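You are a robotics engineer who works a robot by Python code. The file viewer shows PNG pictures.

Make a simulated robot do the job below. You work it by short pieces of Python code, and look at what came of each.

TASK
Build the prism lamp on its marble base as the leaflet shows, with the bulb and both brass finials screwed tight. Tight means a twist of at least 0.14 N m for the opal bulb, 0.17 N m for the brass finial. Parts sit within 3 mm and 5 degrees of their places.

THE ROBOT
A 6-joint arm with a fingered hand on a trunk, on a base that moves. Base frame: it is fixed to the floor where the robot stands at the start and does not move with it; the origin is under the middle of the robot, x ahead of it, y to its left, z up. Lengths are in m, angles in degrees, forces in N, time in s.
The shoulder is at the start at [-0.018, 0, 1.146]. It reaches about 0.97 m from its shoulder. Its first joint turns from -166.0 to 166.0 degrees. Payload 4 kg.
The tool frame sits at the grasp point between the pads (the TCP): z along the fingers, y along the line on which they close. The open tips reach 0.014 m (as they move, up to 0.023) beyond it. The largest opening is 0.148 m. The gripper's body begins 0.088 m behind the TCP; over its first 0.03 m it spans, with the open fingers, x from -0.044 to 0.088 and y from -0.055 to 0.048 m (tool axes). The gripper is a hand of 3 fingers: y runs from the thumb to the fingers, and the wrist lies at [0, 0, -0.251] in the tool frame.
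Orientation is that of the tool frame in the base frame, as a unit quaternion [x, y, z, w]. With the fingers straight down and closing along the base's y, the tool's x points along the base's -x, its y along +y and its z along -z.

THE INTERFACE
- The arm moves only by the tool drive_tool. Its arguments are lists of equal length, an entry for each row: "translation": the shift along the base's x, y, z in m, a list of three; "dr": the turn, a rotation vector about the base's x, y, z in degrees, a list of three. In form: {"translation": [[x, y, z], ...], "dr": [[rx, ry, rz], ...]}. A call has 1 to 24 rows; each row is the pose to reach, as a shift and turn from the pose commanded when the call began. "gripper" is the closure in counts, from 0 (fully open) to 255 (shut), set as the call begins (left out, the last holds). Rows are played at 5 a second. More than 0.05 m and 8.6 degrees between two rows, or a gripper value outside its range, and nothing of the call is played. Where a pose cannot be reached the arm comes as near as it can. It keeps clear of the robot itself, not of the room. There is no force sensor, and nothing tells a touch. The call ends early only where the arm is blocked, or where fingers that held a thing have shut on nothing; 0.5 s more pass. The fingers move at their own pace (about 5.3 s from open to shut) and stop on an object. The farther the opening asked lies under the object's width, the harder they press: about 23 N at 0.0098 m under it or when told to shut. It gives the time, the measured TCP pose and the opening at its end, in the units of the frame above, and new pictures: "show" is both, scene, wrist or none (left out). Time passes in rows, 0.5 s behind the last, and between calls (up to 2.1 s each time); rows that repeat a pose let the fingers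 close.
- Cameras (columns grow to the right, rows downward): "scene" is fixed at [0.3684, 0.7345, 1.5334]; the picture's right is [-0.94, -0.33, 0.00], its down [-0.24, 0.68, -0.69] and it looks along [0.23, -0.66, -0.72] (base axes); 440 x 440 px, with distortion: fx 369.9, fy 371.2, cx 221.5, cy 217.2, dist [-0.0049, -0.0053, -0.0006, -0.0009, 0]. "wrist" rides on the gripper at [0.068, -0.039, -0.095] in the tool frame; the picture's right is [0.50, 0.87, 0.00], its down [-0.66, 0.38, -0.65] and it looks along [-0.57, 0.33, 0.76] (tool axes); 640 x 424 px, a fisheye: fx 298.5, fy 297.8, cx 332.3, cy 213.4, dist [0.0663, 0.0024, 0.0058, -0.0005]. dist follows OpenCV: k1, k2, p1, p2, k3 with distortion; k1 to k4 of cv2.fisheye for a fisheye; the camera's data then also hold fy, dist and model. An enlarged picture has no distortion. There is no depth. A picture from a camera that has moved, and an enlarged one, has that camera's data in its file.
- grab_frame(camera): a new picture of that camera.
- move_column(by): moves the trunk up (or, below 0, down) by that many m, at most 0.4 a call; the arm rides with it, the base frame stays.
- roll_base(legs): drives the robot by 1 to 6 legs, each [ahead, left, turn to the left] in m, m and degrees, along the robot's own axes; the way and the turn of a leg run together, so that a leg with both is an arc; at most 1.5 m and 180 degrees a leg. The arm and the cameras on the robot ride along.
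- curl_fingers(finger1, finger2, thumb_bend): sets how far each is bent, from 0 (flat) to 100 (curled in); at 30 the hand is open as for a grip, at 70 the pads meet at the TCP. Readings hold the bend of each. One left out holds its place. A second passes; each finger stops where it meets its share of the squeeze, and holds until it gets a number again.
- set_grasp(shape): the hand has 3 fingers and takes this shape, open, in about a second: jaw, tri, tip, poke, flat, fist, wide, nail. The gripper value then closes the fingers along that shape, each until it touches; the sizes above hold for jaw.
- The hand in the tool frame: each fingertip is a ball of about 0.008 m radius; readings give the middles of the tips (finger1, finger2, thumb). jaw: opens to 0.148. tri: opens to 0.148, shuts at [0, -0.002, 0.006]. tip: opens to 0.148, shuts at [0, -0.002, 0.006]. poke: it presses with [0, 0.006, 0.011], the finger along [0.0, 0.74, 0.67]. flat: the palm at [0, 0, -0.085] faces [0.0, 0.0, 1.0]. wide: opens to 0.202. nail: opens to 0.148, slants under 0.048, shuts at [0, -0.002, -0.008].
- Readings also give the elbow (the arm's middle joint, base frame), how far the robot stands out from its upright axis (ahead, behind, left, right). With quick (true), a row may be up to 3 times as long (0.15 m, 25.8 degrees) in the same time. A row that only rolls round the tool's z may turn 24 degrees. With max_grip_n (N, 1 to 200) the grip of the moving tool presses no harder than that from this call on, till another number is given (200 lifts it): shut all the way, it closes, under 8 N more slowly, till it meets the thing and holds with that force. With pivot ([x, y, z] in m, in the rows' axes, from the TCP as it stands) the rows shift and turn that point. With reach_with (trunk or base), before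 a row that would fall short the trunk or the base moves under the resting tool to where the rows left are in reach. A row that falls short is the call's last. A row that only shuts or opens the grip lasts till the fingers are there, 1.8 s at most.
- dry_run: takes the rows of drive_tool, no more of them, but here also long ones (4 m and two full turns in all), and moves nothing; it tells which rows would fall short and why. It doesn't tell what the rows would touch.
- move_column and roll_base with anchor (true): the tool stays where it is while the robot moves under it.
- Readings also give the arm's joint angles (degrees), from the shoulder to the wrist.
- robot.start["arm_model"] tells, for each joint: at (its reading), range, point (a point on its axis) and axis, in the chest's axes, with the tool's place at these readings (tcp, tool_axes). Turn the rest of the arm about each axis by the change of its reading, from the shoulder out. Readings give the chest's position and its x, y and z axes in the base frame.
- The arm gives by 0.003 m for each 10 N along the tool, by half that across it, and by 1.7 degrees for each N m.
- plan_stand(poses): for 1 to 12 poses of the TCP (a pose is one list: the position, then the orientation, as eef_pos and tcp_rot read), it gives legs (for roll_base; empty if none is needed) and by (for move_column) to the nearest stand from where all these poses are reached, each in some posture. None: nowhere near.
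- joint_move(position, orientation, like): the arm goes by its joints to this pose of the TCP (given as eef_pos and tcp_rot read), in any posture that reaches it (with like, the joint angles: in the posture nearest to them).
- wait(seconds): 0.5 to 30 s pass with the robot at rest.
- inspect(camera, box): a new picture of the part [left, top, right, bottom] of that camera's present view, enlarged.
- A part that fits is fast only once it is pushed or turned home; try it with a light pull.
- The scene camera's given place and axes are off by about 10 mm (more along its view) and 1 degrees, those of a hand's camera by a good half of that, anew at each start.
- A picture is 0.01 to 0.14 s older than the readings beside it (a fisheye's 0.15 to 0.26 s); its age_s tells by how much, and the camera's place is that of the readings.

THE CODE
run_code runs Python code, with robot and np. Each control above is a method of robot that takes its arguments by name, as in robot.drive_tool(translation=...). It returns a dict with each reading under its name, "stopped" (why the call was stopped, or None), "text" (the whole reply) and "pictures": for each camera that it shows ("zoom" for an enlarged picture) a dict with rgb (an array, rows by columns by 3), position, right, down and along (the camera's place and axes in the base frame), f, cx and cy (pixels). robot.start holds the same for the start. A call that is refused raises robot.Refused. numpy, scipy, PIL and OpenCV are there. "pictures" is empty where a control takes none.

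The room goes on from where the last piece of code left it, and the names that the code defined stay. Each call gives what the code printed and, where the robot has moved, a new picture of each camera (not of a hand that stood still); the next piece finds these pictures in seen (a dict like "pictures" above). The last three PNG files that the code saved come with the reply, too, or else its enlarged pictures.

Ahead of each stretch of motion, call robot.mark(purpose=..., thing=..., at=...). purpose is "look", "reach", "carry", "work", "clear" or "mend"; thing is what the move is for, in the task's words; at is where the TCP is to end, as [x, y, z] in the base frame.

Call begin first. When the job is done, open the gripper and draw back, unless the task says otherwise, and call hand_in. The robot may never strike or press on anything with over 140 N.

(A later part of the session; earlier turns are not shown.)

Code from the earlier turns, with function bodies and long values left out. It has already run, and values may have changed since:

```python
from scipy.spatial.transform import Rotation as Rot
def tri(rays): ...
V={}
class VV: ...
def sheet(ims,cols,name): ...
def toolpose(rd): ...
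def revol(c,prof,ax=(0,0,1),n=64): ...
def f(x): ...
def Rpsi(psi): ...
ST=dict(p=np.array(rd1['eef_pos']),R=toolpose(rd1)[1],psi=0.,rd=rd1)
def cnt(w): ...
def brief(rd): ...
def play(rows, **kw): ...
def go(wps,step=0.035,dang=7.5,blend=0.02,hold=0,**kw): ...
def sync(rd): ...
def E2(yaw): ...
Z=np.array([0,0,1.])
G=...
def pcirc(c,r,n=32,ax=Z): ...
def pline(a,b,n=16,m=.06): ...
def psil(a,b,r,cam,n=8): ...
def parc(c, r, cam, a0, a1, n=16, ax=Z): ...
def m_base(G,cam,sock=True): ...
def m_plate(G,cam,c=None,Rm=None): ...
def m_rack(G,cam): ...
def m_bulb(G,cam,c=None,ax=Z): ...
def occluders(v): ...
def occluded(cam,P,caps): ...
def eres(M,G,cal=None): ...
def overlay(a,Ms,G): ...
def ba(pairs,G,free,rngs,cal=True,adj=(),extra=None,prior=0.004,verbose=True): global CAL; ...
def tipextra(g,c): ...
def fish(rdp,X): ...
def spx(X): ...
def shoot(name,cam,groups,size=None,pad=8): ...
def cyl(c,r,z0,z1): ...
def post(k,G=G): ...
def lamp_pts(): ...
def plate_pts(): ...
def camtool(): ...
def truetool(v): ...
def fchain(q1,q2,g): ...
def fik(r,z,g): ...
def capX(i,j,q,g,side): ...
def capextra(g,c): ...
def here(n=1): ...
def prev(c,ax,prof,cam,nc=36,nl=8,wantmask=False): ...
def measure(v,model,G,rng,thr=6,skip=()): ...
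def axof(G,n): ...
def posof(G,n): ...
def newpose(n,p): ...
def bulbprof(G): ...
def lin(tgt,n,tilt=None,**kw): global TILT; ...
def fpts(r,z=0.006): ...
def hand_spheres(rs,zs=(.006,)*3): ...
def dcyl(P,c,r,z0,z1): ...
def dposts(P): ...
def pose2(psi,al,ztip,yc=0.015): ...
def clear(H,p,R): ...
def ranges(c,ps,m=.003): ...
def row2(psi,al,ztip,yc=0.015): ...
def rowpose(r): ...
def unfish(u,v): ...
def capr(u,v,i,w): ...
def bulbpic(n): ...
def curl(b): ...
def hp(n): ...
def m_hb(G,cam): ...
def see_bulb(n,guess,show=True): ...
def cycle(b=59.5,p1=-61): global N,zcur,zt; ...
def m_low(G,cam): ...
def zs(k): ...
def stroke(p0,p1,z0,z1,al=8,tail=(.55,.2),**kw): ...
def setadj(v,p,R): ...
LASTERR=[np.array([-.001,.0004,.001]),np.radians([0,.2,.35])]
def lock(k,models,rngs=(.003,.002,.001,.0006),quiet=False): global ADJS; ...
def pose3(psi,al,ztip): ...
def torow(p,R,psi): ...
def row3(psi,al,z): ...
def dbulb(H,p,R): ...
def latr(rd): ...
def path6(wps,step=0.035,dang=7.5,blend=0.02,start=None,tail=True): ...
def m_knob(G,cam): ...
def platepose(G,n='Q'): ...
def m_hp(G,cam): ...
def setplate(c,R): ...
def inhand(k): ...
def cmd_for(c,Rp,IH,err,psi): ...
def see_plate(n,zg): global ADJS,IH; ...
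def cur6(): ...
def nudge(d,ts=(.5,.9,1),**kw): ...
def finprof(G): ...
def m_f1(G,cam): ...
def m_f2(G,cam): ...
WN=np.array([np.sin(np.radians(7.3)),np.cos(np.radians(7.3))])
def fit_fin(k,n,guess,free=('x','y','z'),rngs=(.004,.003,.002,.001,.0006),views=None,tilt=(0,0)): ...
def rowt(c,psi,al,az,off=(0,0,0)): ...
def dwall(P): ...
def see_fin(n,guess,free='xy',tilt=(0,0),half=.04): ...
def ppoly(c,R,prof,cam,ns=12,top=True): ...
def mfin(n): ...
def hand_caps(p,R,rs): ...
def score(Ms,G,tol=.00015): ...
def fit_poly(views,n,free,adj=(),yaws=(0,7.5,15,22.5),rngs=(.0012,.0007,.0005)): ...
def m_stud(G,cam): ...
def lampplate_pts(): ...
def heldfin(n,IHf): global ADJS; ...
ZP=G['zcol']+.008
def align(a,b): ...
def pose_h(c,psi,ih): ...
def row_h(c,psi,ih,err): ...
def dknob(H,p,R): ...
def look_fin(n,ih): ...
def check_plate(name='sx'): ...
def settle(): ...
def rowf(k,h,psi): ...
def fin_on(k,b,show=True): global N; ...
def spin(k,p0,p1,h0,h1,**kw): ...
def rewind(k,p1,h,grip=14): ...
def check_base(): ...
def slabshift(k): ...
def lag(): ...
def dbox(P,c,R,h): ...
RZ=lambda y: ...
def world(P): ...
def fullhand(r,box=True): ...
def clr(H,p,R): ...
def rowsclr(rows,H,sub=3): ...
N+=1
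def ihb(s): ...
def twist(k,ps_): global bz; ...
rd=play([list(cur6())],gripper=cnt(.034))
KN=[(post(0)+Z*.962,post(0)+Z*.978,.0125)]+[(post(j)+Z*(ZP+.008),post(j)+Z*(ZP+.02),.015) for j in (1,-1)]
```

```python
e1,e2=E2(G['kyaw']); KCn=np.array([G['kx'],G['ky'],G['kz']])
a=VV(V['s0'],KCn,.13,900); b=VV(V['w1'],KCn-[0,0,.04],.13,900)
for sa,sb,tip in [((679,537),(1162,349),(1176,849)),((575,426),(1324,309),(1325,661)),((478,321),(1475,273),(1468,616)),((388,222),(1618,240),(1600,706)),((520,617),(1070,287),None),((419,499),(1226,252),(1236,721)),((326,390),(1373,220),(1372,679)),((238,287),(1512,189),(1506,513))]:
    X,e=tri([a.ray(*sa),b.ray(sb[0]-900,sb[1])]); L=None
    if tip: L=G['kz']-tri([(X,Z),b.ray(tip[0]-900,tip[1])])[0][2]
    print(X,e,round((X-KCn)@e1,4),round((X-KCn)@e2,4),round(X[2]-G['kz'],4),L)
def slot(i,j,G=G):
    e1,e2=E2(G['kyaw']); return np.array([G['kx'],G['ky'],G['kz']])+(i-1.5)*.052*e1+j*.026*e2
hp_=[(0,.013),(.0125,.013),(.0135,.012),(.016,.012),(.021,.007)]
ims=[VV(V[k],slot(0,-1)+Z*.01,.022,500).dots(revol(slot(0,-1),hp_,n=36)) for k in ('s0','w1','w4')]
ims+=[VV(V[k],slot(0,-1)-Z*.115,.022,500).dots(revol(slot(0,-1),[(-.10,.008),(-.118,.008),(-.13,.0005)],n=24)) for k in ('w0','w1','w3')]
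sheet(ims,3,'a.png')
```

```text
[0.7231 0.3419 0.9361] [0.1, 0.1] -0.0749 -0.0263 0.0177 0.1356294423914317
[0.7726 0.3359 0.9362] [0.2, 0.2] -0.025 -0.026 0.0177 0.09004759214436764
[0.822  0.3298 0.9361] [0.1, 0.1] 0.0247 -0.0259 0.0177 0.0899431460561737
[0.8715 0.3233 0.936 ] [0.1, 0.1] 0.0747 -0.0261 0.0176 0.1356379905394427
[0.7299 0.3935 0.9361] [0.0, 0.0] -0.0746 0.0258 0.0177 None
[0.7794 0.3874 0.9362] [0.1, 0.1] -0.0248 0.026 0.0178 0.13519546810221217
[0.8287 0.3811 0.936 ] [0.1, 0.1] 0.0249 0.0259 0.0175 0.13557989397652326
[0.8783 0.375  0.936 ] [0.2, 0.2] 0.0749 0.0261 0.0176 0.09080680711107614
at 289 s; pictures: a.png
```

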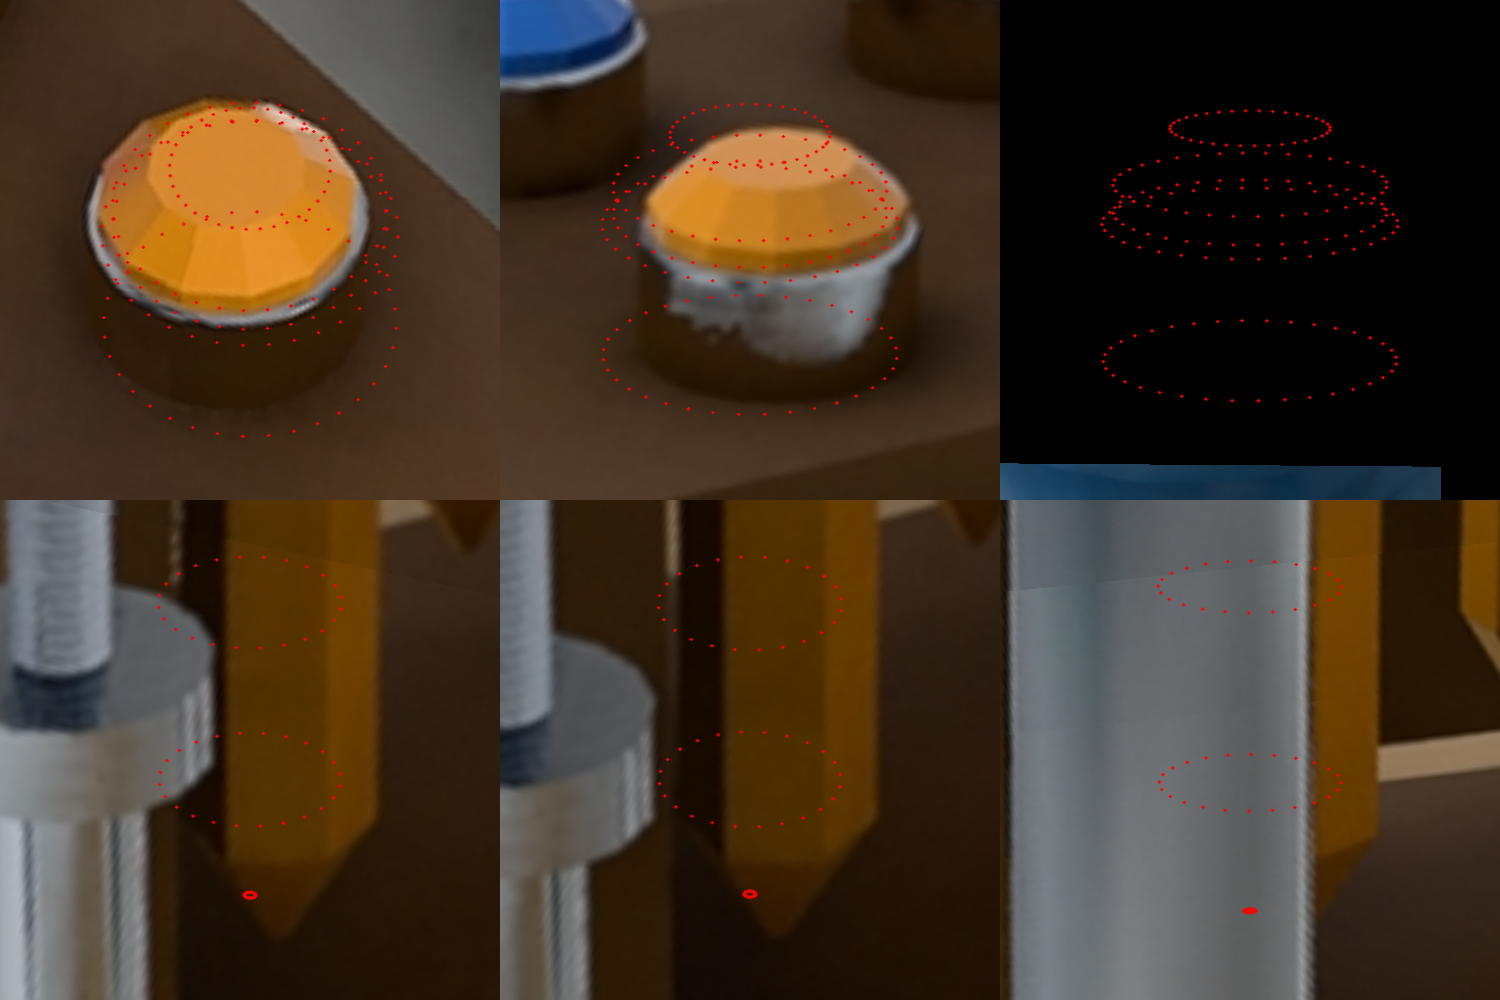

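```python
def slot(i,j,G=G):
    e1,e2=E2(G['kyaw']); return np.array([G['kx'],G['ky'],G['kz']])+(i-1.5)*.05*e1+j*.026*e2
def hole(i,j):
    e1,e2=E2(G['Qyaw']); return posof(G,'Q')+(i-1.5)*.046*e1+j*.048*e2
G.update(gr0=.0122,gh1=.012,gr2=.0116,gh2=.0135,gr3=.0076,gh3=.0177)
def dhead(P,c): return np.minimum(dcyl(P,c,.0123,c[2],c[2]+.0138),dcyl(P,c,.0095,c[2],c[2]+.0177))
JOBS=[('amber',(0,-1),(0,-1)),('amber',(3,-1),(0,1)),('amber',(2,1),(3,1)),('amber',(1,1),(3,-1)),('blue',(3,1),(1,-1)),('blue',(0,1),(2,-1)),('blue',(2,-1),(1,1)),('blue',(1,-1),(2,1))]
LEN=dict(amber=.1355,blue=.090)
HF=hand_spheres([.0245]*3); HF=(HF[0][:126],HF[1][:126]); ps=np.arange(-130,60,2)
for n,(col,s,h) in enumerate(JOBS):
    others=[slot(*j[1]) for j in JOBS[n+1:]]; placed=[hole(*j[2]) for j in JOBS[:n]]; c1=[];c2=[]
    for p in ps:
        P=HF[0]@Rpsi(p).T+slot(*s)+Z*.016; c1.append(min([(dhead(P,o)-HF[1]).min() for o in others]+[.05]))
        P=HF[0]@Rpsi(p).T+hole(*h)+Z*.016; c2.append(min([(dhead(P,o)-HF[1]).min() for o in placed]+[(dcyl(P,post(k),.0125 if k else .01,ZP,ZP+(.024 if k else .0258))-HF[1]).min() for k in (1,0,-1)]))
    c1,c2=np.array(c1),np.array(c2); print(col,s,slot(*s)[:2],[(int(a),int(b)) for a,b in ranges(c1,ps,.003)],round(c1.max()*1000,1),'->',h,hole(*h)[:2],[(int(a),int(b)) for a,b in ranges(c2,ps,.002)],round(c2.max()*1000,1),ps[c2.argmax()])
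```

```text
amber (0, -1) [0.723  0.3422] [(-130, -90), (-12, 30)] 13.1 -> (0, -1) [0.6047 0.0373] [(-90, -28), (30, 58)] 22.3 -58
amber (3, -1) [0.8718 0.3233] [(-130, -122), (-46, -2)] 13.1 -> (0, 1) [0.5094 0.0494] [(-110, -44), (10, 58)] 23.5 -76
amber (2, 1) [0.8288 0.3812] [(-72, -62), (48, 58)] 5.9 -> (3, 1) [0.5268 0.1863] [(-130, -88), (-32, 32)] 23.2 -120
amber (1, 1) [0.7792 0.3875] [(-72, -30), (48, 58)] 14.9 -> (3, -1) [0.6221 0.1742] [(-130, -102), (-48, 18)] 23.6 -16
blue (3, 1) [0.8784 0.3749] [(-130, 58)] 41.1 -> (1, -1) [0.6105 0.0829] [(-100, -92), (-42, -36), (20, 28)] 4.4 -94
blue (0, 1) [0.7296 0.3938] [(-130, 58)] 41.2 -> (2, -1) [0.6163 0.1286] [(-100, -96), (-40, -36), (20, 24)] 3.1 -38
blue (2, -1) [0.8222 0.3296] [(-130, -122), (-72, -2), (48, 58)] 21.9 -> (1, 1) [0.5152 0.095 ] [(-100, -90), (-44, -36), (20, 30)] 5.2 -94
blue (1, -1) [0.7726 0.3359] [(-130, 58)] 50.0 -> (2, 1) [0.521  0.1407] [(-100, -96), (-40, -36), (20, 24)] 3.1 -38
at 289 s; pictures: none, as the robot has not moved
```

```python
robot.mark(purpose='clear',thing='brass finial',at=[0.58,0.175,1.03])
a=cur6(); rd=play(path6([[a[0],a[1],1.005,-182],[0.582,0.175,1.03,-160]],step=.02,dang=8,blend=.012,tail=False),gripper=cnt(.034))
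s0_=slot(0,-1); robot.mark(purpose='reach',thing='amber prism',at=list(s0_+Z*.016))
rd=robot.roll_base(legs=[[0.115,0.15,0]]); print(rd['text']); sync(rd)
```

```text
t 290.9 pos [0.5822 0.1754 1.0315] err [0.2 0.4 1.5] rot err [-0.19 -0.27  0.51] psi -160.0 w 0.0348 q [-13.7, 15.5, 0.0, 109.5, -2.2, 48.8, 84.6]  
t: 292.9
eef_pos: [0.6956, 0.3223, 1.0319]
tcp_rot: [0.984, 0.176, 0.002, 0.001]
width: 0.0348
shape: jaw
bend: [61.0, 61.0, 61.0]
fingertips: [[0.0222, 0.0115, 0.0051], [-0.0226, 0.0128, 0.0061], [-0.0005, -0.0239, 0.0064]]
joint angles: [-13.7, 15.4, 0.0, 109.5, -2.1, 48.8, 84.7]
elbow: [0.419, 0.2504, 1.4808]
trunk travel left (down, up): [-0.293, 0.024]
robot x, y, heading: [0.2699, 0.2173, 0.0]
stands out: [0.504, 0.262, 0.335, 0.26]
chest position: [0.2193, 0.2168, 1.1496]
chest axes: [[0.9941, 0.0001, -0.1088], [0.0, 1.0, 0.0006], [0.1088, -0.0006, 0.9941]]
at 293 s; pictures: scene, wrist
```

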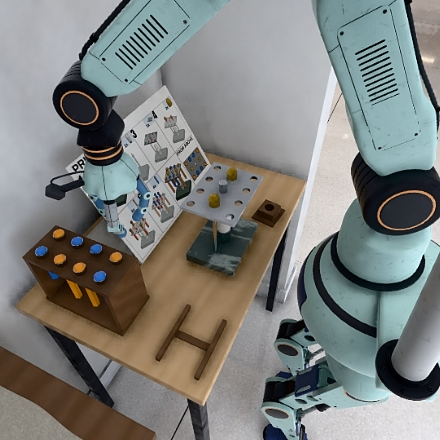

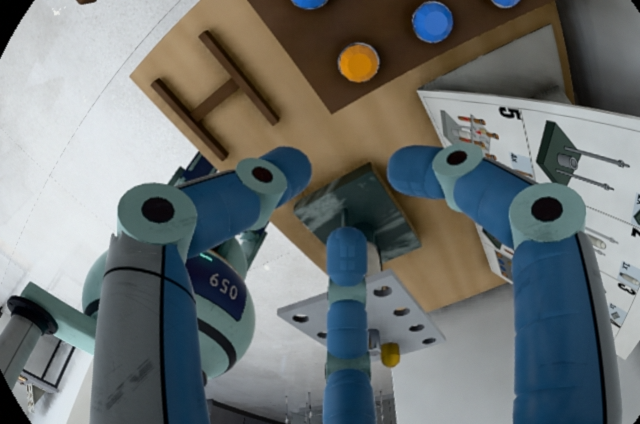

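```python
ST.update(R=Rpsi(-159.9),psi=-159.9,p=ST['p']-[0,0,.0008])
LEFT=[j[1] for j in JOBS]; PLACED=[]
def m_rack2(G,cam):
    o=m_rack(G,cam)
    for s in LEFT: o['g%d%d'%s]=pcirc(slot(*s,G)+Z*G['gh2'],G['gr2']*.983,24)
    return o
def headprof(G): return [(G['gh2'],G['gr2']),(G['gh3'],G['gr3'])]
def m_head(G,cam):
    c,R=platepose(G,'H'); r=ppoly(c,R,headprof(G),cam)
    return dict(a=r[:2]+((np.arange(len(r[0]))<96,) if len(r)>2 else ()))
def see_head(s,show=True):
    global N
    w='w%d'%N; N+=1; c=slot(*s)
    t=shoot(w,'wrist',[cyl(c,.016,c[2],c[2]+.02)],size=120)['tiles']
    e1,e2=E2(G['kyaw']); P=np.array([KCn+i*.11*e1+j*.05*e2 for i in np.linspace(-1,1,9) for j in (-1,0,1)])
    v=shoot(w,'wrist',[P],size=212); v['tiles']+=t; v['occ']=[]
    M=lock(w,[m_rack2],rngs=(.004,.003,.002,.001,.0006)); newpose('H',c); M+=fit_poly([w],'H','xy',rngs=(.001,.0006,.0004)); p,R=truetool(v)
    print('head off slot',((posof(G,'H')-c)*1000).round(2),'rel',((posof(G,'H')-p)*1000).round(2))
    if show: sheet([overlay(VV(v,c,h,600),M,G) for h in (.022,.1)],2,'a.png')
    return posof(G,'H')
ER=[np.array([-.001,0,.0008]),np.radians([0,.1,.25])]
def rowe(p,psi,e): return list(np.array(p)-e[0])+[psi]+list(-np.degrees(e[1][:2]))
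rd=play(path6([rowe(s0_+Z*.06,-114,ER),rowe(s0_+Z*.038,-110,ER)],step=.03,dang=8,blend=.02),gripper=cnt(.033)); rd=settle()
LASTERR[:]=ER; c=see_head((0,-1))
```

```text
t 295.0 pos [0.7244 0.3433 0.9558] err [0.4 1.1 0.2] rot err [-0.09  0.03  0.3 ] psi -110.0 w 0.0341 q [-15.0, 26.7, 0.0, 106.0, -2.6, 41.3, 36.6]  
w72 fit [(175, 0.1)] true [0.7236 0.3443 0.9543] true-cmd [-0.45  2.12 -1.29] [-0.261  0.051  0.32 ]
head off slot [-0.08  0.43  0.  ] rel [ -0.63  -1.69 -35.91]
at 296 s; pictures: scene, wrist, a.png
```

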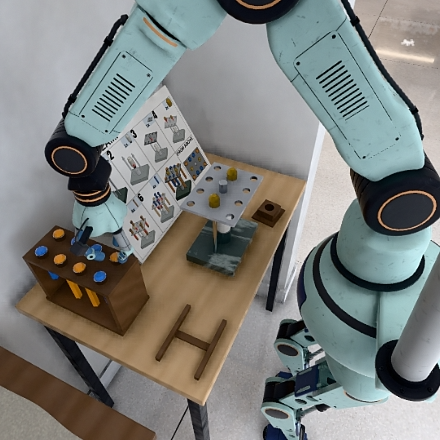

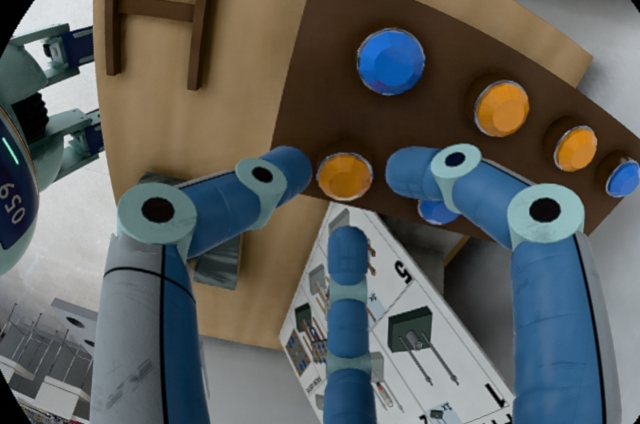

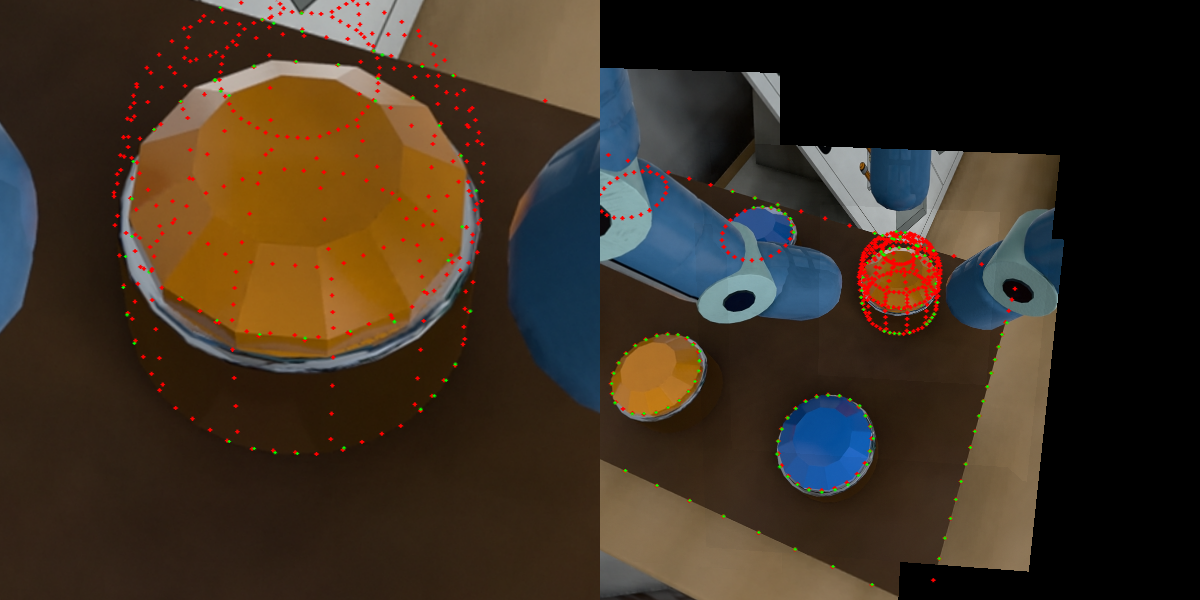

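```python
def fit_poly(views,n,free,adj=(),yaws=(0,7.5,15,22.5),rngs=(.0012,.0007,.0005),model=None):
    best=None; g0={n+k:G[n+k] for k in ('x','y','z','tiltx','tilty')}; a0={k:V[k]['adj'].copy() for k in adj}
    for y in yaws:
        G.update(g0); G[n+'yaw']=np.radians(y)
        for k in adj: V[k]['adj']=a0[k].copy()
        M=ba([(k,model or mfin(n)) for k in views],G,[n+f for f in list(free)+['yaw']],rngs,cal=False,adj=adj,verbose=False); sc=score(M,G)
        if best is None or sc>best[0]: best=(sc,{k:G[k] for k in list(g0)+[n+'yaw']},M,{k:V[k]['adj'].copy() for k in adj})
    G.update(best[1])
    for k in adj: V[k]['adj']=best[3][k]
    return best[2]
newpose('H',s0_); M=fit_poly(['w72'],'H','xy',model=m_head)
M=ba([('w72',m_head)],G,['Hx','Hy','Hyaw','gr2','gr3','gh2'],[.0008,.0005,.0003],cal=False); print({k:round(float(G[k]),4) for k in ['gr2','gr3','gh2']},(posof(G,'H')-s0_)*1000)
def see_head(s,show=True):
    global N
    w='w%d'%N; N+=1; c=slot(*s)
    t=shoot(w,'wrist',[cyl(c,.016,c[2],c[2]+.02)],size=120)['tiles']
    e1,e2=E2(G['kyaw']); P=np.array([KCn+i*.11*e1+j*.05*e2 for i in np.linspace(-1,1,9) for j in (-1,0,1)])
    v=shoot(w,'wrist',[P],size=212); v['tiles']+=t; v['occ']=[]
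    M=lock(w,[m_rack2],rngs=(.004,.003,.002,.001,.0006)); newpose('H',c); M+=fit_poly([w],'H','xy',rngs=(.001,.0006,.0004),model=m_head); p,R=truetool(v)
    print('head off slot',((posof(G,'H')-c)*1000).round(2),'rel',((posof(G,'H')-p)*1000).round(2),'n',M[-1]['good'].sum())
    if show: sheet([overlay(VV(v,c,h,600),M,G) for h in (.022,.1)],2,'a.png')
    see_head.n=M[-1]['good'].sum()
    return posof(G,'H')
c=see_head((0,-1))
```

```text
rng 0.0008 med mm [0.07]
rng 0.0005 med mm [0.04]
rng 0.0003 med mm [0.03]
{'gr2': 0.0117, 'gr3': 0.0078, 'gh2': 0.0127} [ 0.2764 -0.6392  0.    ]
w73 fit [(152, 0.14)] true [0.7234 0.3443 0.9536] true-cmd [-0.66  2.17 -1.99] [-0.224 -0.208  0.309]
head off slot [ 0.07 -0.09  0.  ] rel [ -0.27  -2.25 -35.21] n 69
at 296 s; pictures: a.png
```

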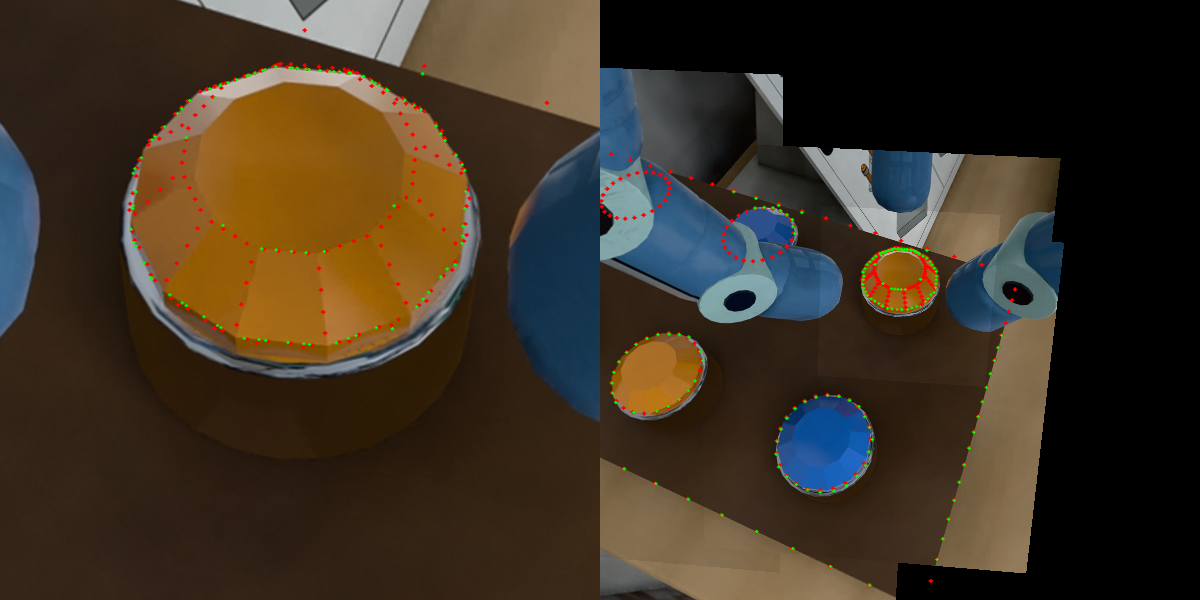

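```python
def m_collar(G,cam): c=posof(G,'H'); return dict(a=parc(c,G['gr0'],cam,-60,60,20),b=psil(c+Z*.004,c+Z*.0105,G['gr0'],cam,6))
G.update(gr3=.0072,gr2=.0118,gh2=.0133); ADJS=np.array([.002]*3+[.003]*3)
def m_rack3(G,cam):
    o=m_rack(G,cam); e1,e2=E2(G['kyaw']); return o
_m=measure
def measure(v,model,G,rng,thr=6,skip=()): return _m(v,model,G,rng,2.5 if model in (m_collar,m_head) else thr,skip)
M=ba([(k,m) for k in ('w73','s0','w1') for m in (m_head,m_collar,m_rack)],G,['Hx','Hy','Hyaw','gr0','gr2','gr3','gh2','gh3'],[.0007,.0005,.0004],cal=False,adj=['w73'])
print({k:round(float(G[k]),4) for k in ['gr0','gr2','gr3','gh2','gh3']},(posof(G,'H')-s0_)*1000); p,R=truetool(V['w73']); print((posof(G,'H')-p)*1000)
a=overlay(VV(V['w73'],s0_,.022,600),M,G)
c=see_head((0,-1),False); sheet([a],1,'a.png')
```

```text
rng 0.0007 med mm [0.08, 0.13, 0.02, 0.17, 0.09, 0.23, 0.1, 0.06, 0.12]
rng 0.0005 med mm [0.02, 0.05, 0.02, 0.13, 0.08, 0.23, 0.14, 0.07, 0.12]
rng 0.0004 med mm [0.02, 0.04, 0.02, 0.11, 0.08, 0.23, 0.15, 0.07, 0.12]
{'gr0': 0.0124, 'gr2': 0.0116, 'gr3': 0.007, 'gh2': 0.0142, 'gh3': 0.0182} [0.1258 0.0605 0.    ]
[ -0.5186  -1.922  -36.3647]
w74 fit [(177, 0.07)] true [0.7237 0.3441 0.9548] true-cmd [-0.34  1.88 -0.79] [0.113 0.157 0.313]
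head off slot [ 0.14 -0.02  0.  ] rel [ -0.52  -1.9  -36.41] n 93
at 296 s; pictures: a.png
```

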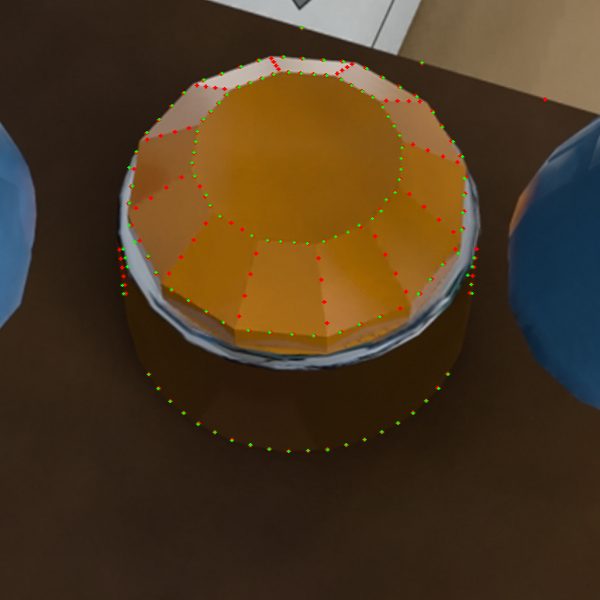

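```python
EL=[np.array([-.0005,.0012,0.]),np.radians([0,0,.3])]
def grab(job,c,psi2,ih=None):
    col,s,h=job; L=LEN[col]; p,R=truetool(V['w%d'%(N-1)]); d=c+Z*.0156-p; a=cur6()
    assert see_head.n>50 and np.hypot(*d[:2])<.006 and -.03<d[2]<-.012,d
    rd=play([list(a+np.r_[d[:2]*min(1,1.6*t),d[2]*t,0,0,0]) for t in (.25,.65,.92,1)],gripper=cnt(.030))
    rd=play([list(cur6())],gripper=255,max_grip_n=12); print(latr(rd)); assert rd['width']>.016
    LEFT.remove(s); H=hole(*h); robot.mark(purpose='carry',thing=col+' prism',at=list(H+Z*.016))
    a=cur6(); zt_=.992+L+.016; t=rowe(H+Z*(L+.016+.012),psi2,EL)
    n=int(np.ceil((L+.004)/.021)); up=[list(a+[0,0,z,0,0,0]) for z in np.r_[.008,np.linspace(.008,L+.012,n+1)[1:]]]
    top=np.array(up[-1]); m=top+(np.array(t)-top)*.3; m[2]=zt_; e=top+(np.array(t)-top)*.93; e[2]=zt_
    rows=up+path6([list(top+[0,0,.025,0,0,0]),list(m),list(e),t],step=.038,dang=7.5,blend=.02,start=up[-1])
    assert len(rows)<=24,len(rows)
    rd=play(rows); assert not rd['stopped']; rd=settle(); print(latr(rd))
grab(JOBS[0],c,-70)
def shoot_prism(job):
    global N
    col,s,h=job; L=LEN[col]; p,R=toolpose(ST['rd']); c=p+R@[0,0,.0158]; n=N; N+=1
    t=shoot('w%d'%n,'wrist',[cyl(c,.014,c[2]-L,c[2]+.02)],size=120)['tiles']
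    v=shoot('w%d'%n,'wrist',[lampplate_pts()],size=160); v['tiles']+=t; v['occ']=KN+[(c,c-Z*L,.013)]+[(hole(*q)+Z*.006,hole(*q)+Z*.01,.015) for q in PLACED]
    shoot('s%d'%n,'scene',[cyl(c,.016,c[2]-L,c[2]+.02)]); return n,c
n,c=shoot_prism(JOBS[0]); LASTERR[:]=EL; M=lock('w%d'%n,[m_hp])
sheet([overlay(VV(V['w%d'%n],c-Z*.05,.07,800),M,G),VV(V['s%d'%n],c-Z*.06,.08,800)],2,'a.png')
```

```text
t 296.7 pos [0.7244 0.3397 0.9357] err [ 0.9 -0.6  0.9] rot err [-0.09  0.03  0.21] psi -110.0 w 0.0301 q [-14.6, 28.6, 0.0, 106.6, -2.7, 38.7, 36.5]  
t 298.0 pos [0.7243 0.3412 0.9348] err [0.8 0.9 0. ] rot err [0.07 0.01 0.21] psi -110.0 w 0.0217 q [-14.7, 28.7, 0.0, 106.6, -2.7, 38.6, 36.5]  
('rad', array([18.1, 16.6, 16.5]), 'lat', array([ 0.6,  0.7, -0.6]), 'z', array([5.6, 4.2, 4.6]))
t 302.5 pos [0.6058 0.0379 1.1192] err [ 0.6  1.8 -1. ] rot err [ 0.35 -0.1   0.2 ] psi -70.0 w 0.0218 q [29.1, 1.5, 0.0, 113.3, 3.8, 59.8, -51.1]  
('rad', array([18.1, 16.6, 16.5]), 'lat', array([ 0.6,  0.7, -0.6]), 'z', array([5.6, 4.2, 4.6]))
w75 fit [(81, 0.06)] true [0.6074 0.038  1.1201] true-cmd [ 2.25  1.95 -0.08] [0.314 0.586 0.359]
at 303 s; pictures: scene, wrist, a.png
```

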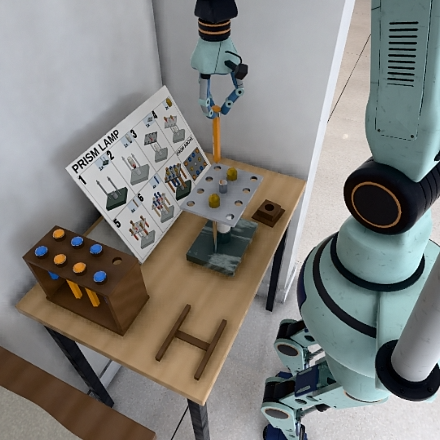

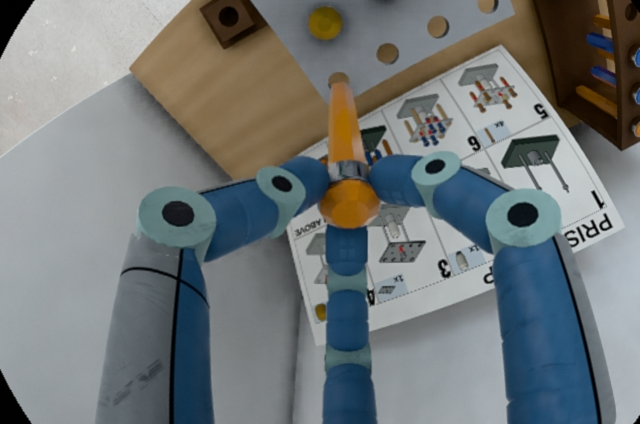

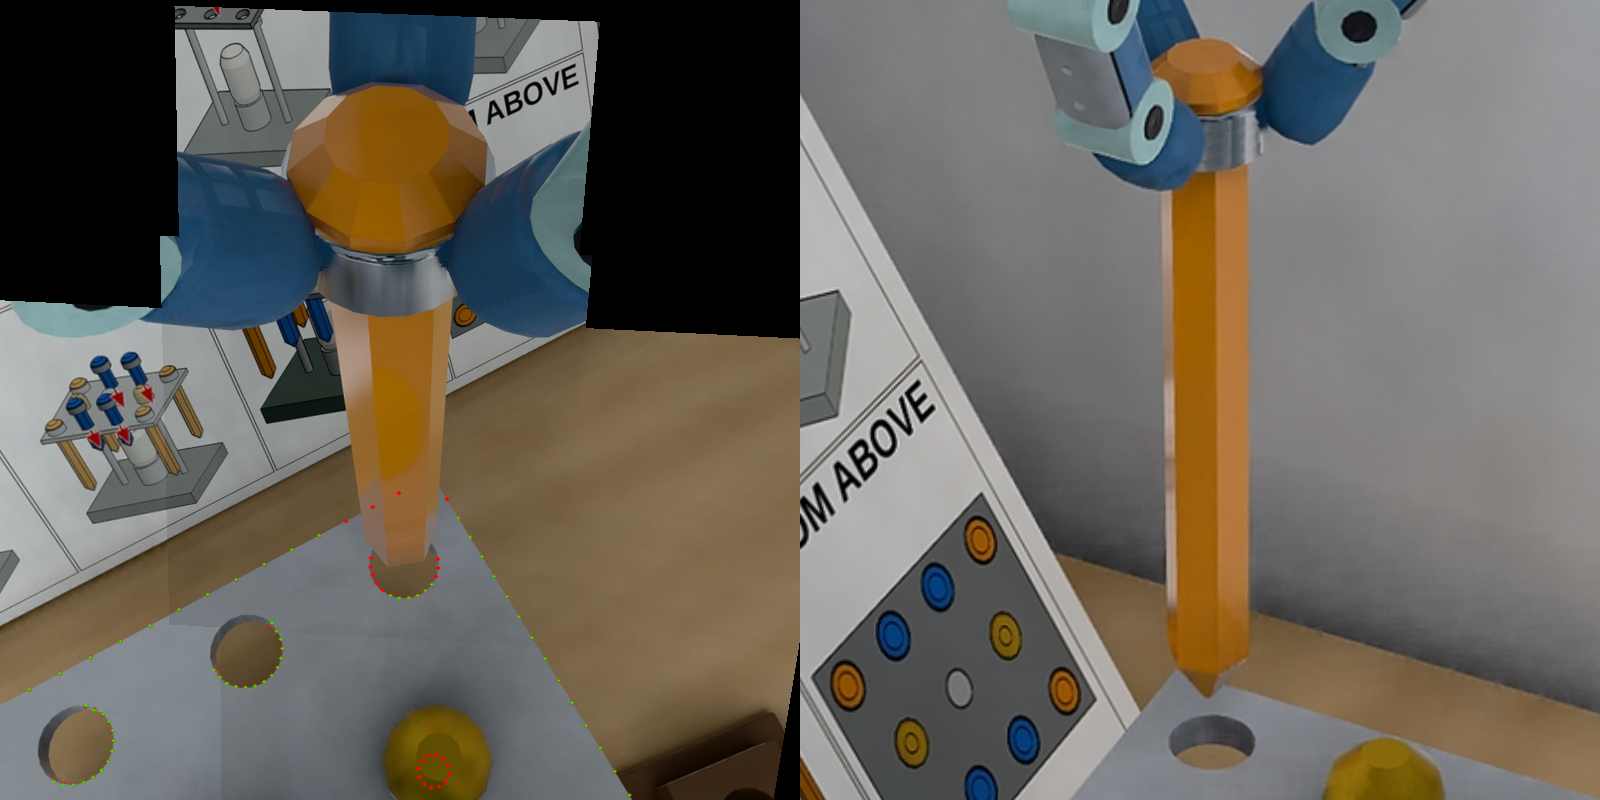

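```python
G.update(xr=.008,xc=.011,xL=.1355,Hhexyaw=0.)
def m_body(G,cam):
    c,R=platepose(G,'H'); R=R@RZ(G['Hhexyaw']); L=G['xL']; r=G['xr']
    o=ppoly(c,R,[(-L,.0006)]+[(z,r) for z in np.linspace(-L+G['xc'],-.03,4)],cam,ns=6,top=False)
    if len(o)>2: o[2][2*24:5*24]=False
    return dict(a=o)
def m_prism(G,cam): return dict(h=m_head(G,cam)['a'],b=m_body(G,cam)['a'])
def fit_prism(job,n,c,dims=False):
    global ADJS
    col,s_,h=job; w,s='w%d'%n,'s%d'%n; G['xL']=LEN[col]; v=V[w]; cp,cR=v['cmd']
    # lock with the tool's orientation as a prior
    Rr=toolpose(v['rd'])[1]
    def ex(g,cal): return np.degrees(Rot.from_matrix(truetool(v)[1]@Rr.T).as_rotvec())/.03
    ADJS=np.array([.005]*3+[.02]*3); Mp=ba([(w,m_hp)],G,[],[.0015,.0008],cal=False,adj=[w],extra=ex,verbose=False)
    p,R=truetool(v); LASTERR[:]=[p-cp,Rot.from_matrix(R@cR.T).as_rotvec()]
    occ=v['occ']; v['occ']=[]; newpose('H',p+R@[0,0,.0152]); fit_poly([w],'H','xyz',rngs=(.002,.001,.0005),model=m_head); g0={k:G[k] for k in G if k[0]=='H'}; best=None
    for hy in (0,np.pi/6):
        G.update(g0); G['Hhexyaw']=hy
        ba([(w,m_body),(s,m_body)],G,['Htiltx','Htilty'],[.005,.003,.002],cal=False,verbose=False)
        V[s]['adj']=np.zeros(6); ADJS=np.array([.0007]*3+[1e-5]*3)
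        M=ba([(w,m_prism),(s,m_prism)],G,['Hx','Hy','Hz','Htiltx','Htilty','Hyaw']+(['xr','xc','xL'] if dims else []),[.0015,.001,.0006],cal=False,adj=[s],verbose=False); sc=score(M,G)
        if best is None or sc>best[0]: best=(sc,{k:G[k] for k in G if k[0] in 'Hx'},M,V[s]['adj'].copy())
    G.update(best[1]); M=best[2]; V[s]['adj']=best[3]; v['occ']=occ
    c,Rh=platepose(G,'H'); ax=Rh[:,2]; H=hole(*h)
    print('head off',((c-H)*1000).round(1),'tip off',((c-ax*G['xL']-H)*1000).round(1),'sadj',(V[s]['adj'][:3]*1000).round(1),'fit',[(int(m['good'].sum()),round(float(np.median(np.abs(eres(m,G)*m['L'])))*1000,2)) for m in Mp+M],'err',(LASTERR[0]*1000).round(1),np.degrees(LASTERR[1]).round(2))
    sheet([overlay(VV(V[w],c-Z*G['xL']*.3,.05,600),Mp+M,G),overlay(VV(V[s],c-Z*G['xL']*.5,G['xL']*.6,600),M,G)],2,'a.png')
    return (R.T@(c-p),R.T@ax)
ih=fit_prism(JOBS[0],n,c,True); print(ih,G['xr'],G['xc'],G['xL'])
```

```text
head off [  1.3   0.8 147.5] tip off [ 0.5  0.4 12.3] sadj [-0.3 -0.1 -0.1] fit [(81, 0.1), (114, 0.02), (114, 0.05)] err [0.3 2.  0.2] [ 0.25 -0.03  0.25]
(array([-0.0003,  0.0005,  0.0162]), array([ 0.0047,  0.0089, -0.9999])) 0.008743948365463518 0.012727310194631185 0.13520914353866453
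at 303 s; pictures: a.png
```

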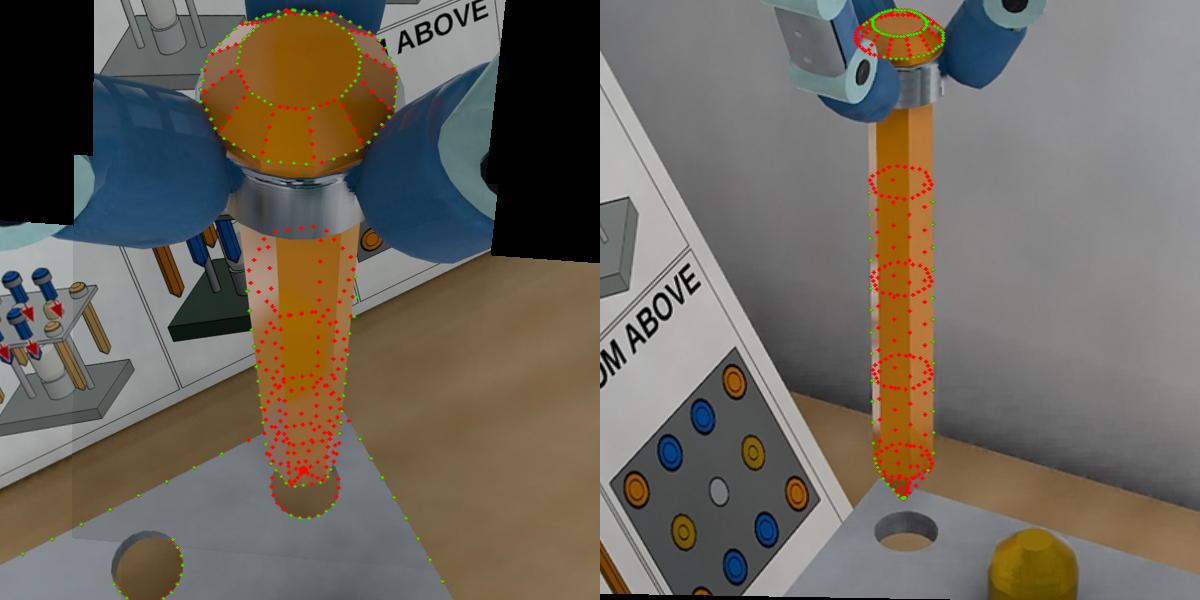

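```python
G.update(xr=.0087,xc=.0127); LEN=dict(amber=.1352,blue=.090)
def insert(job,ih):
    col,s_,h=job; L=LEN[col]; H=hole(*h); e=[LASTERR[0].copy(),LASTERR[1].copy()]; psi=ST['psi']+np.degrees(e[1][2])
    n=int(np.ceil((L-.018-.012)/.019))
    bs=np.r_[L+.005,L-.005,np.linspace(L-.018,.012,n+1),.004,-.0002]
    rd=play([row_h(H+Z*b,psi,ih,e) for b in bs]); assert not rd['stopped']; rd=settle(); print(latr(rd))
    return see_seated(job,ih)
def see_seated(job,ih=None):
    global N
    H=hole(*job[2]); w='w%d'%N; N+=1
    t=shoot(w,'wrist',[cyl(H,.016,H[2],H[2]+.02)],size=120)['tiles']
    v=shoot(w,'wrist',[lampplate_pts()],size=200); v['tiles']+=t; v['occ']=KN+[(hole(*q)+Z*.006,hole(*q)+Z*.01,.016) for q in PLACED+[job[2]]]
    M=lock(w,[m_hp]); v['occ']=[]; newpose('H',H); M+=fit_poly([w],'H',['x','y','z'],rngs=(.0015,.0008,.0004),model=m_head)
    off=(posof(G,'H')-H)*1000; print('SEAT off',off.round(2),M[-1]['good'].sum())
    sheet([overlay(VV(v,H,h,600),M,G) for h in (.024,.09)],2,'a.png'); return off
off=insert(JOBS[0],ih)
```

```text
t 305.4 pos [0.6062 0.0357 0.9721] err [ 2.4  0.4 -0.4] rot err [ 0.25 -0.23  0.2 ] psi -70.0 w 0.0218 q [28.4, 15.1, 0.0, 123.8, 6.2, 35.5, -53.5]  
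('rad', array([18.1, 16.6, 16.5]), 'lat', array([ 0.6,  0.7, -0.6]), 'z', array([5.6, 4.2, 4.6]))
w76 fit [(67, 0.04)] true [0.6044 0.0363 0.9733] true-cmd [0.63 1.   0.84] [0.217 0.199 0.315]
SEAT off [ 0.09 -0.84  0.77] 94
at 306 s; pictures: scene, wrist, a.png
```

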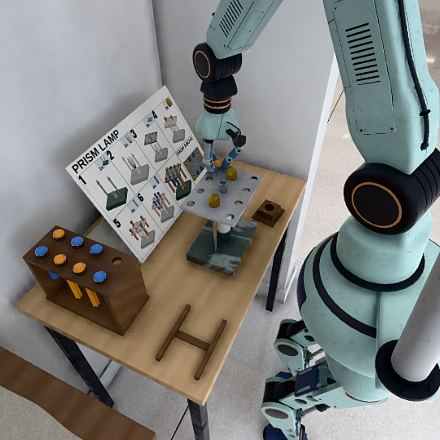

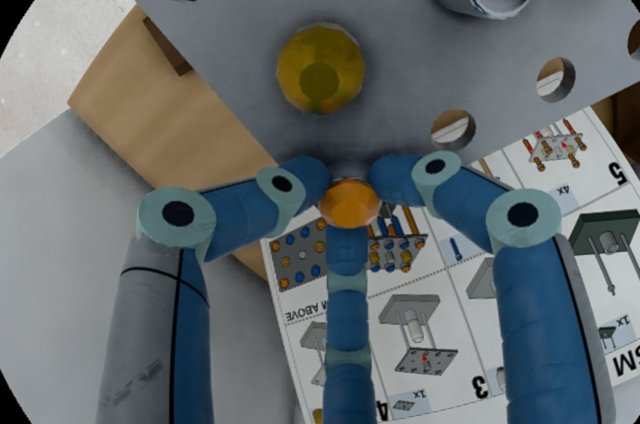

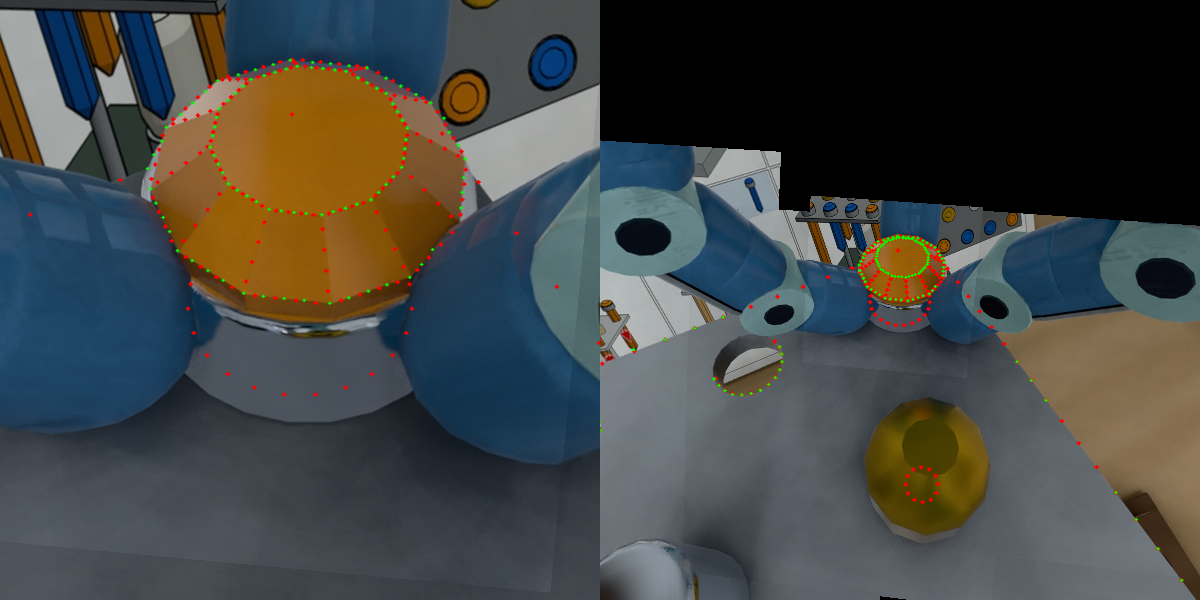

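```python
rd=play([list(cur6()-[0,0,.0013,0,0,0])])
def letgo(job):
    H=hole(*job[2]); robot.mark(purpose='clear',thing=job[0]+' prism',at=list(H+Z*.06))
    rd=play([list(cur6())],gripper=cnt(.031)); print(latr(rd)); off=see_seated(job); PLACED.append(job[2]); return off
off=letgo(JOBS[0]); g=check_plate()
```

```text
t 306.4 pos [0.6057 0.0357 0.9718] err [1.9 0.4 0.6] rot err [ 0.25 -0.23  0.2 ] psi -70.0 w 0.0218 q [28.5, 15.1, 0.0, 124.0, 6.3, 35.3, -53.6]  
t 307.7 pos [0.6044 0.0354 0.973 ] err [0.6 0.1 1.8] rot err [ 0.25 -0.23  0.2 ] psi -70.0 w 0.0324 q [28.5, 15.1, 0.0, 124.0, 6.2, 35.3, -53.6]  
('rad', array([20.1, 21.8, 22.6]), 'lat', array([-0.5,  0.1, -0.4]), 'z', array([4.8, 5.1, 5.1]))
w77 fit [(70, 0.05)] true [0.6038 0.0362 0.9725] true-cmd [0.04 0.95 1.31] [0.22  0.186 0.324]
SEAT off [-0.17 -0.86  0.03] 94
plate moved mm 0.08 0.04 deg yaw,tx,ty [-0.1  -0.03 -0.1 ] 158
at 308 s; pictures: scene, wrist, a.png
```

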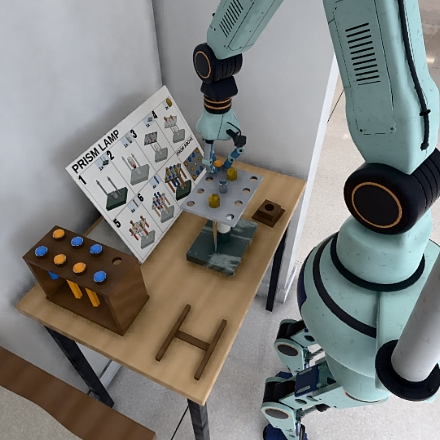

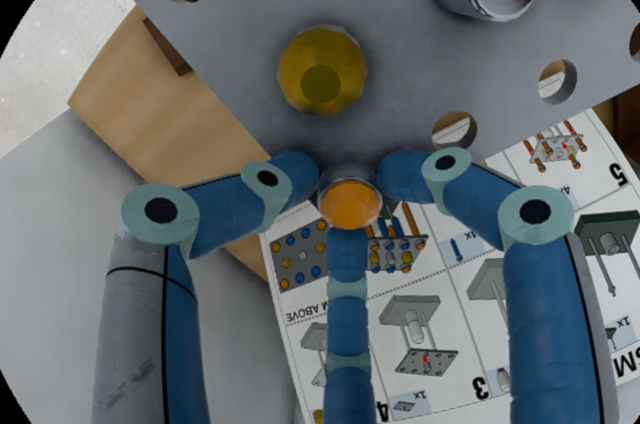

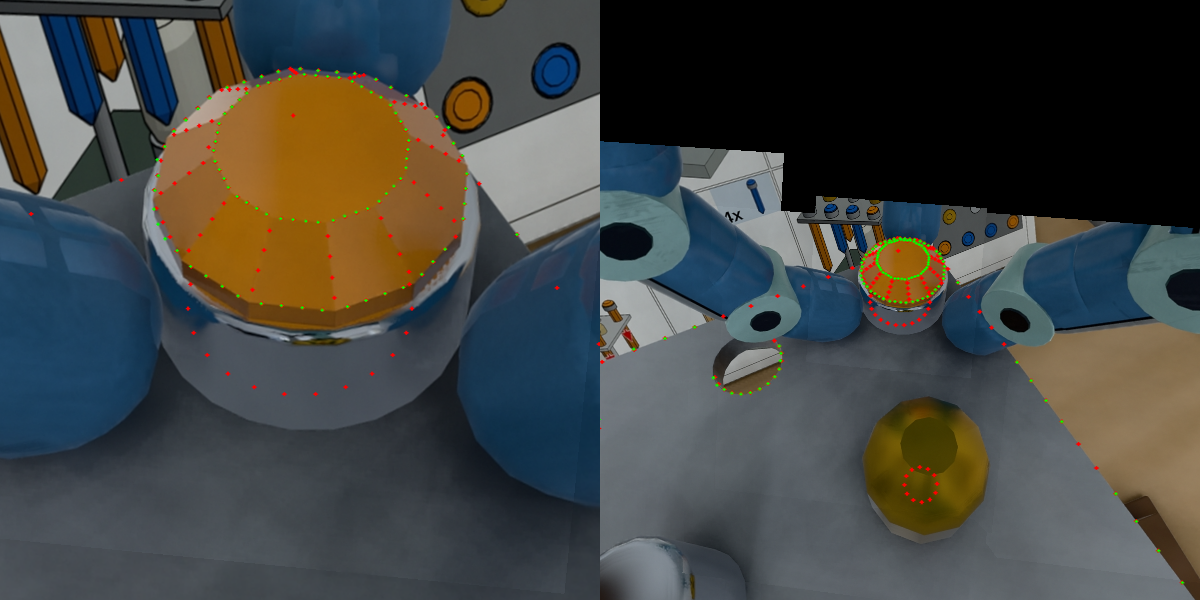

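```python
_world=world
def world(P):
    o=_world(P); o['tops']=np.min([dcyl(P,post(k),.0125 if k else .01,ZP,ZP+.026) for k in (1,0,-1)]+[dhead(P,hole(*q)) for q in PLACED],0)
    o['heads']=np.min([dhead(P,slot(*q)) for q in LEFT]+[np.ones(len(P))],0); o['back']=(np.array([.985,.446])-P[:,:2])@[WN[1],-WN[0]]; o['wall']=dwall(P); return o
ER=[np.array([-.0004,.0016,-.0003]),np.radians([0,.1,.3])]; EL=[np.array([.0002,.0016,.0003]),np.radians([.15,0,.3])]
HB=fullhand(.025)
def approach(job,psi):
    col,s,h=job; S_=slot(*s); a=cur6(); t=np.array(rowe(S_+Z*.037,psi,ER))
    top=a.copy(); top[2]=1.018; m=a+(t-a)*.45; m[2]=1.02; e=a+(t-a)*.97; e[2]=t[2]+.025; e[3]=psi
    rows=[list(a+[0,0,.004,0,0,0])]; rows+=path6([list(top),list(m),list(e),list(t)],step=.038,dang=8,blend=.018,start=rows[0])
    rows.insert(1,list(a+[0,0,.016,0,0,0]))
    c=rowsclr(rows,HB); print(len(rows),c); assert min(x[1] for x in c[3:-3])>10
    robot.mark(purpose='reach',thing=col+' prism',at=list(S_+Z*.016))
    rd=play(rows,gripper=cnt(.034)); assert not rd['stopped']; rd=settle(); LASTERR[:]=ER; return see_head(s)
c=approach(JOBS[1],-32)
```

```text
16 [('plate', 0.9), ('tops', 2.1), ('tops', 9.8), ('tops', 21.4), ('tops', 30.3), ('plate', 47.8), ('plate', 55.4), ('plate', 69.2), ('leaf', 74.9), ('leaf', 53.1), ('leaf', 32.5), ('leaf', 29.9), ('heads', 34.4), ('heads', 22.0), ('heads', 12.4), ('heads', 10.6)]
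t 311.3 pos [0.872  0.3229 0.9559] err [-0.2  1.2  0.2] rot err [-0.03 -0.01  0.2 ] psi -32.0 w 0.0337 q [-9.6, 44.8, 0.0, 70.0, -1.2, 58.9, -48.0]  
w78 fit [(115, 0.11)] true [0.8707 0.3237 0.9558] true-cmd [-1.57  2.01  0.06] [0.037 0.172 0.257]
head off slot [-0.11  0.    0.  ] rel [  1.06  -0.41 -37.36] n 89
at 312 s; pictures: scene, wrist, a.png
```

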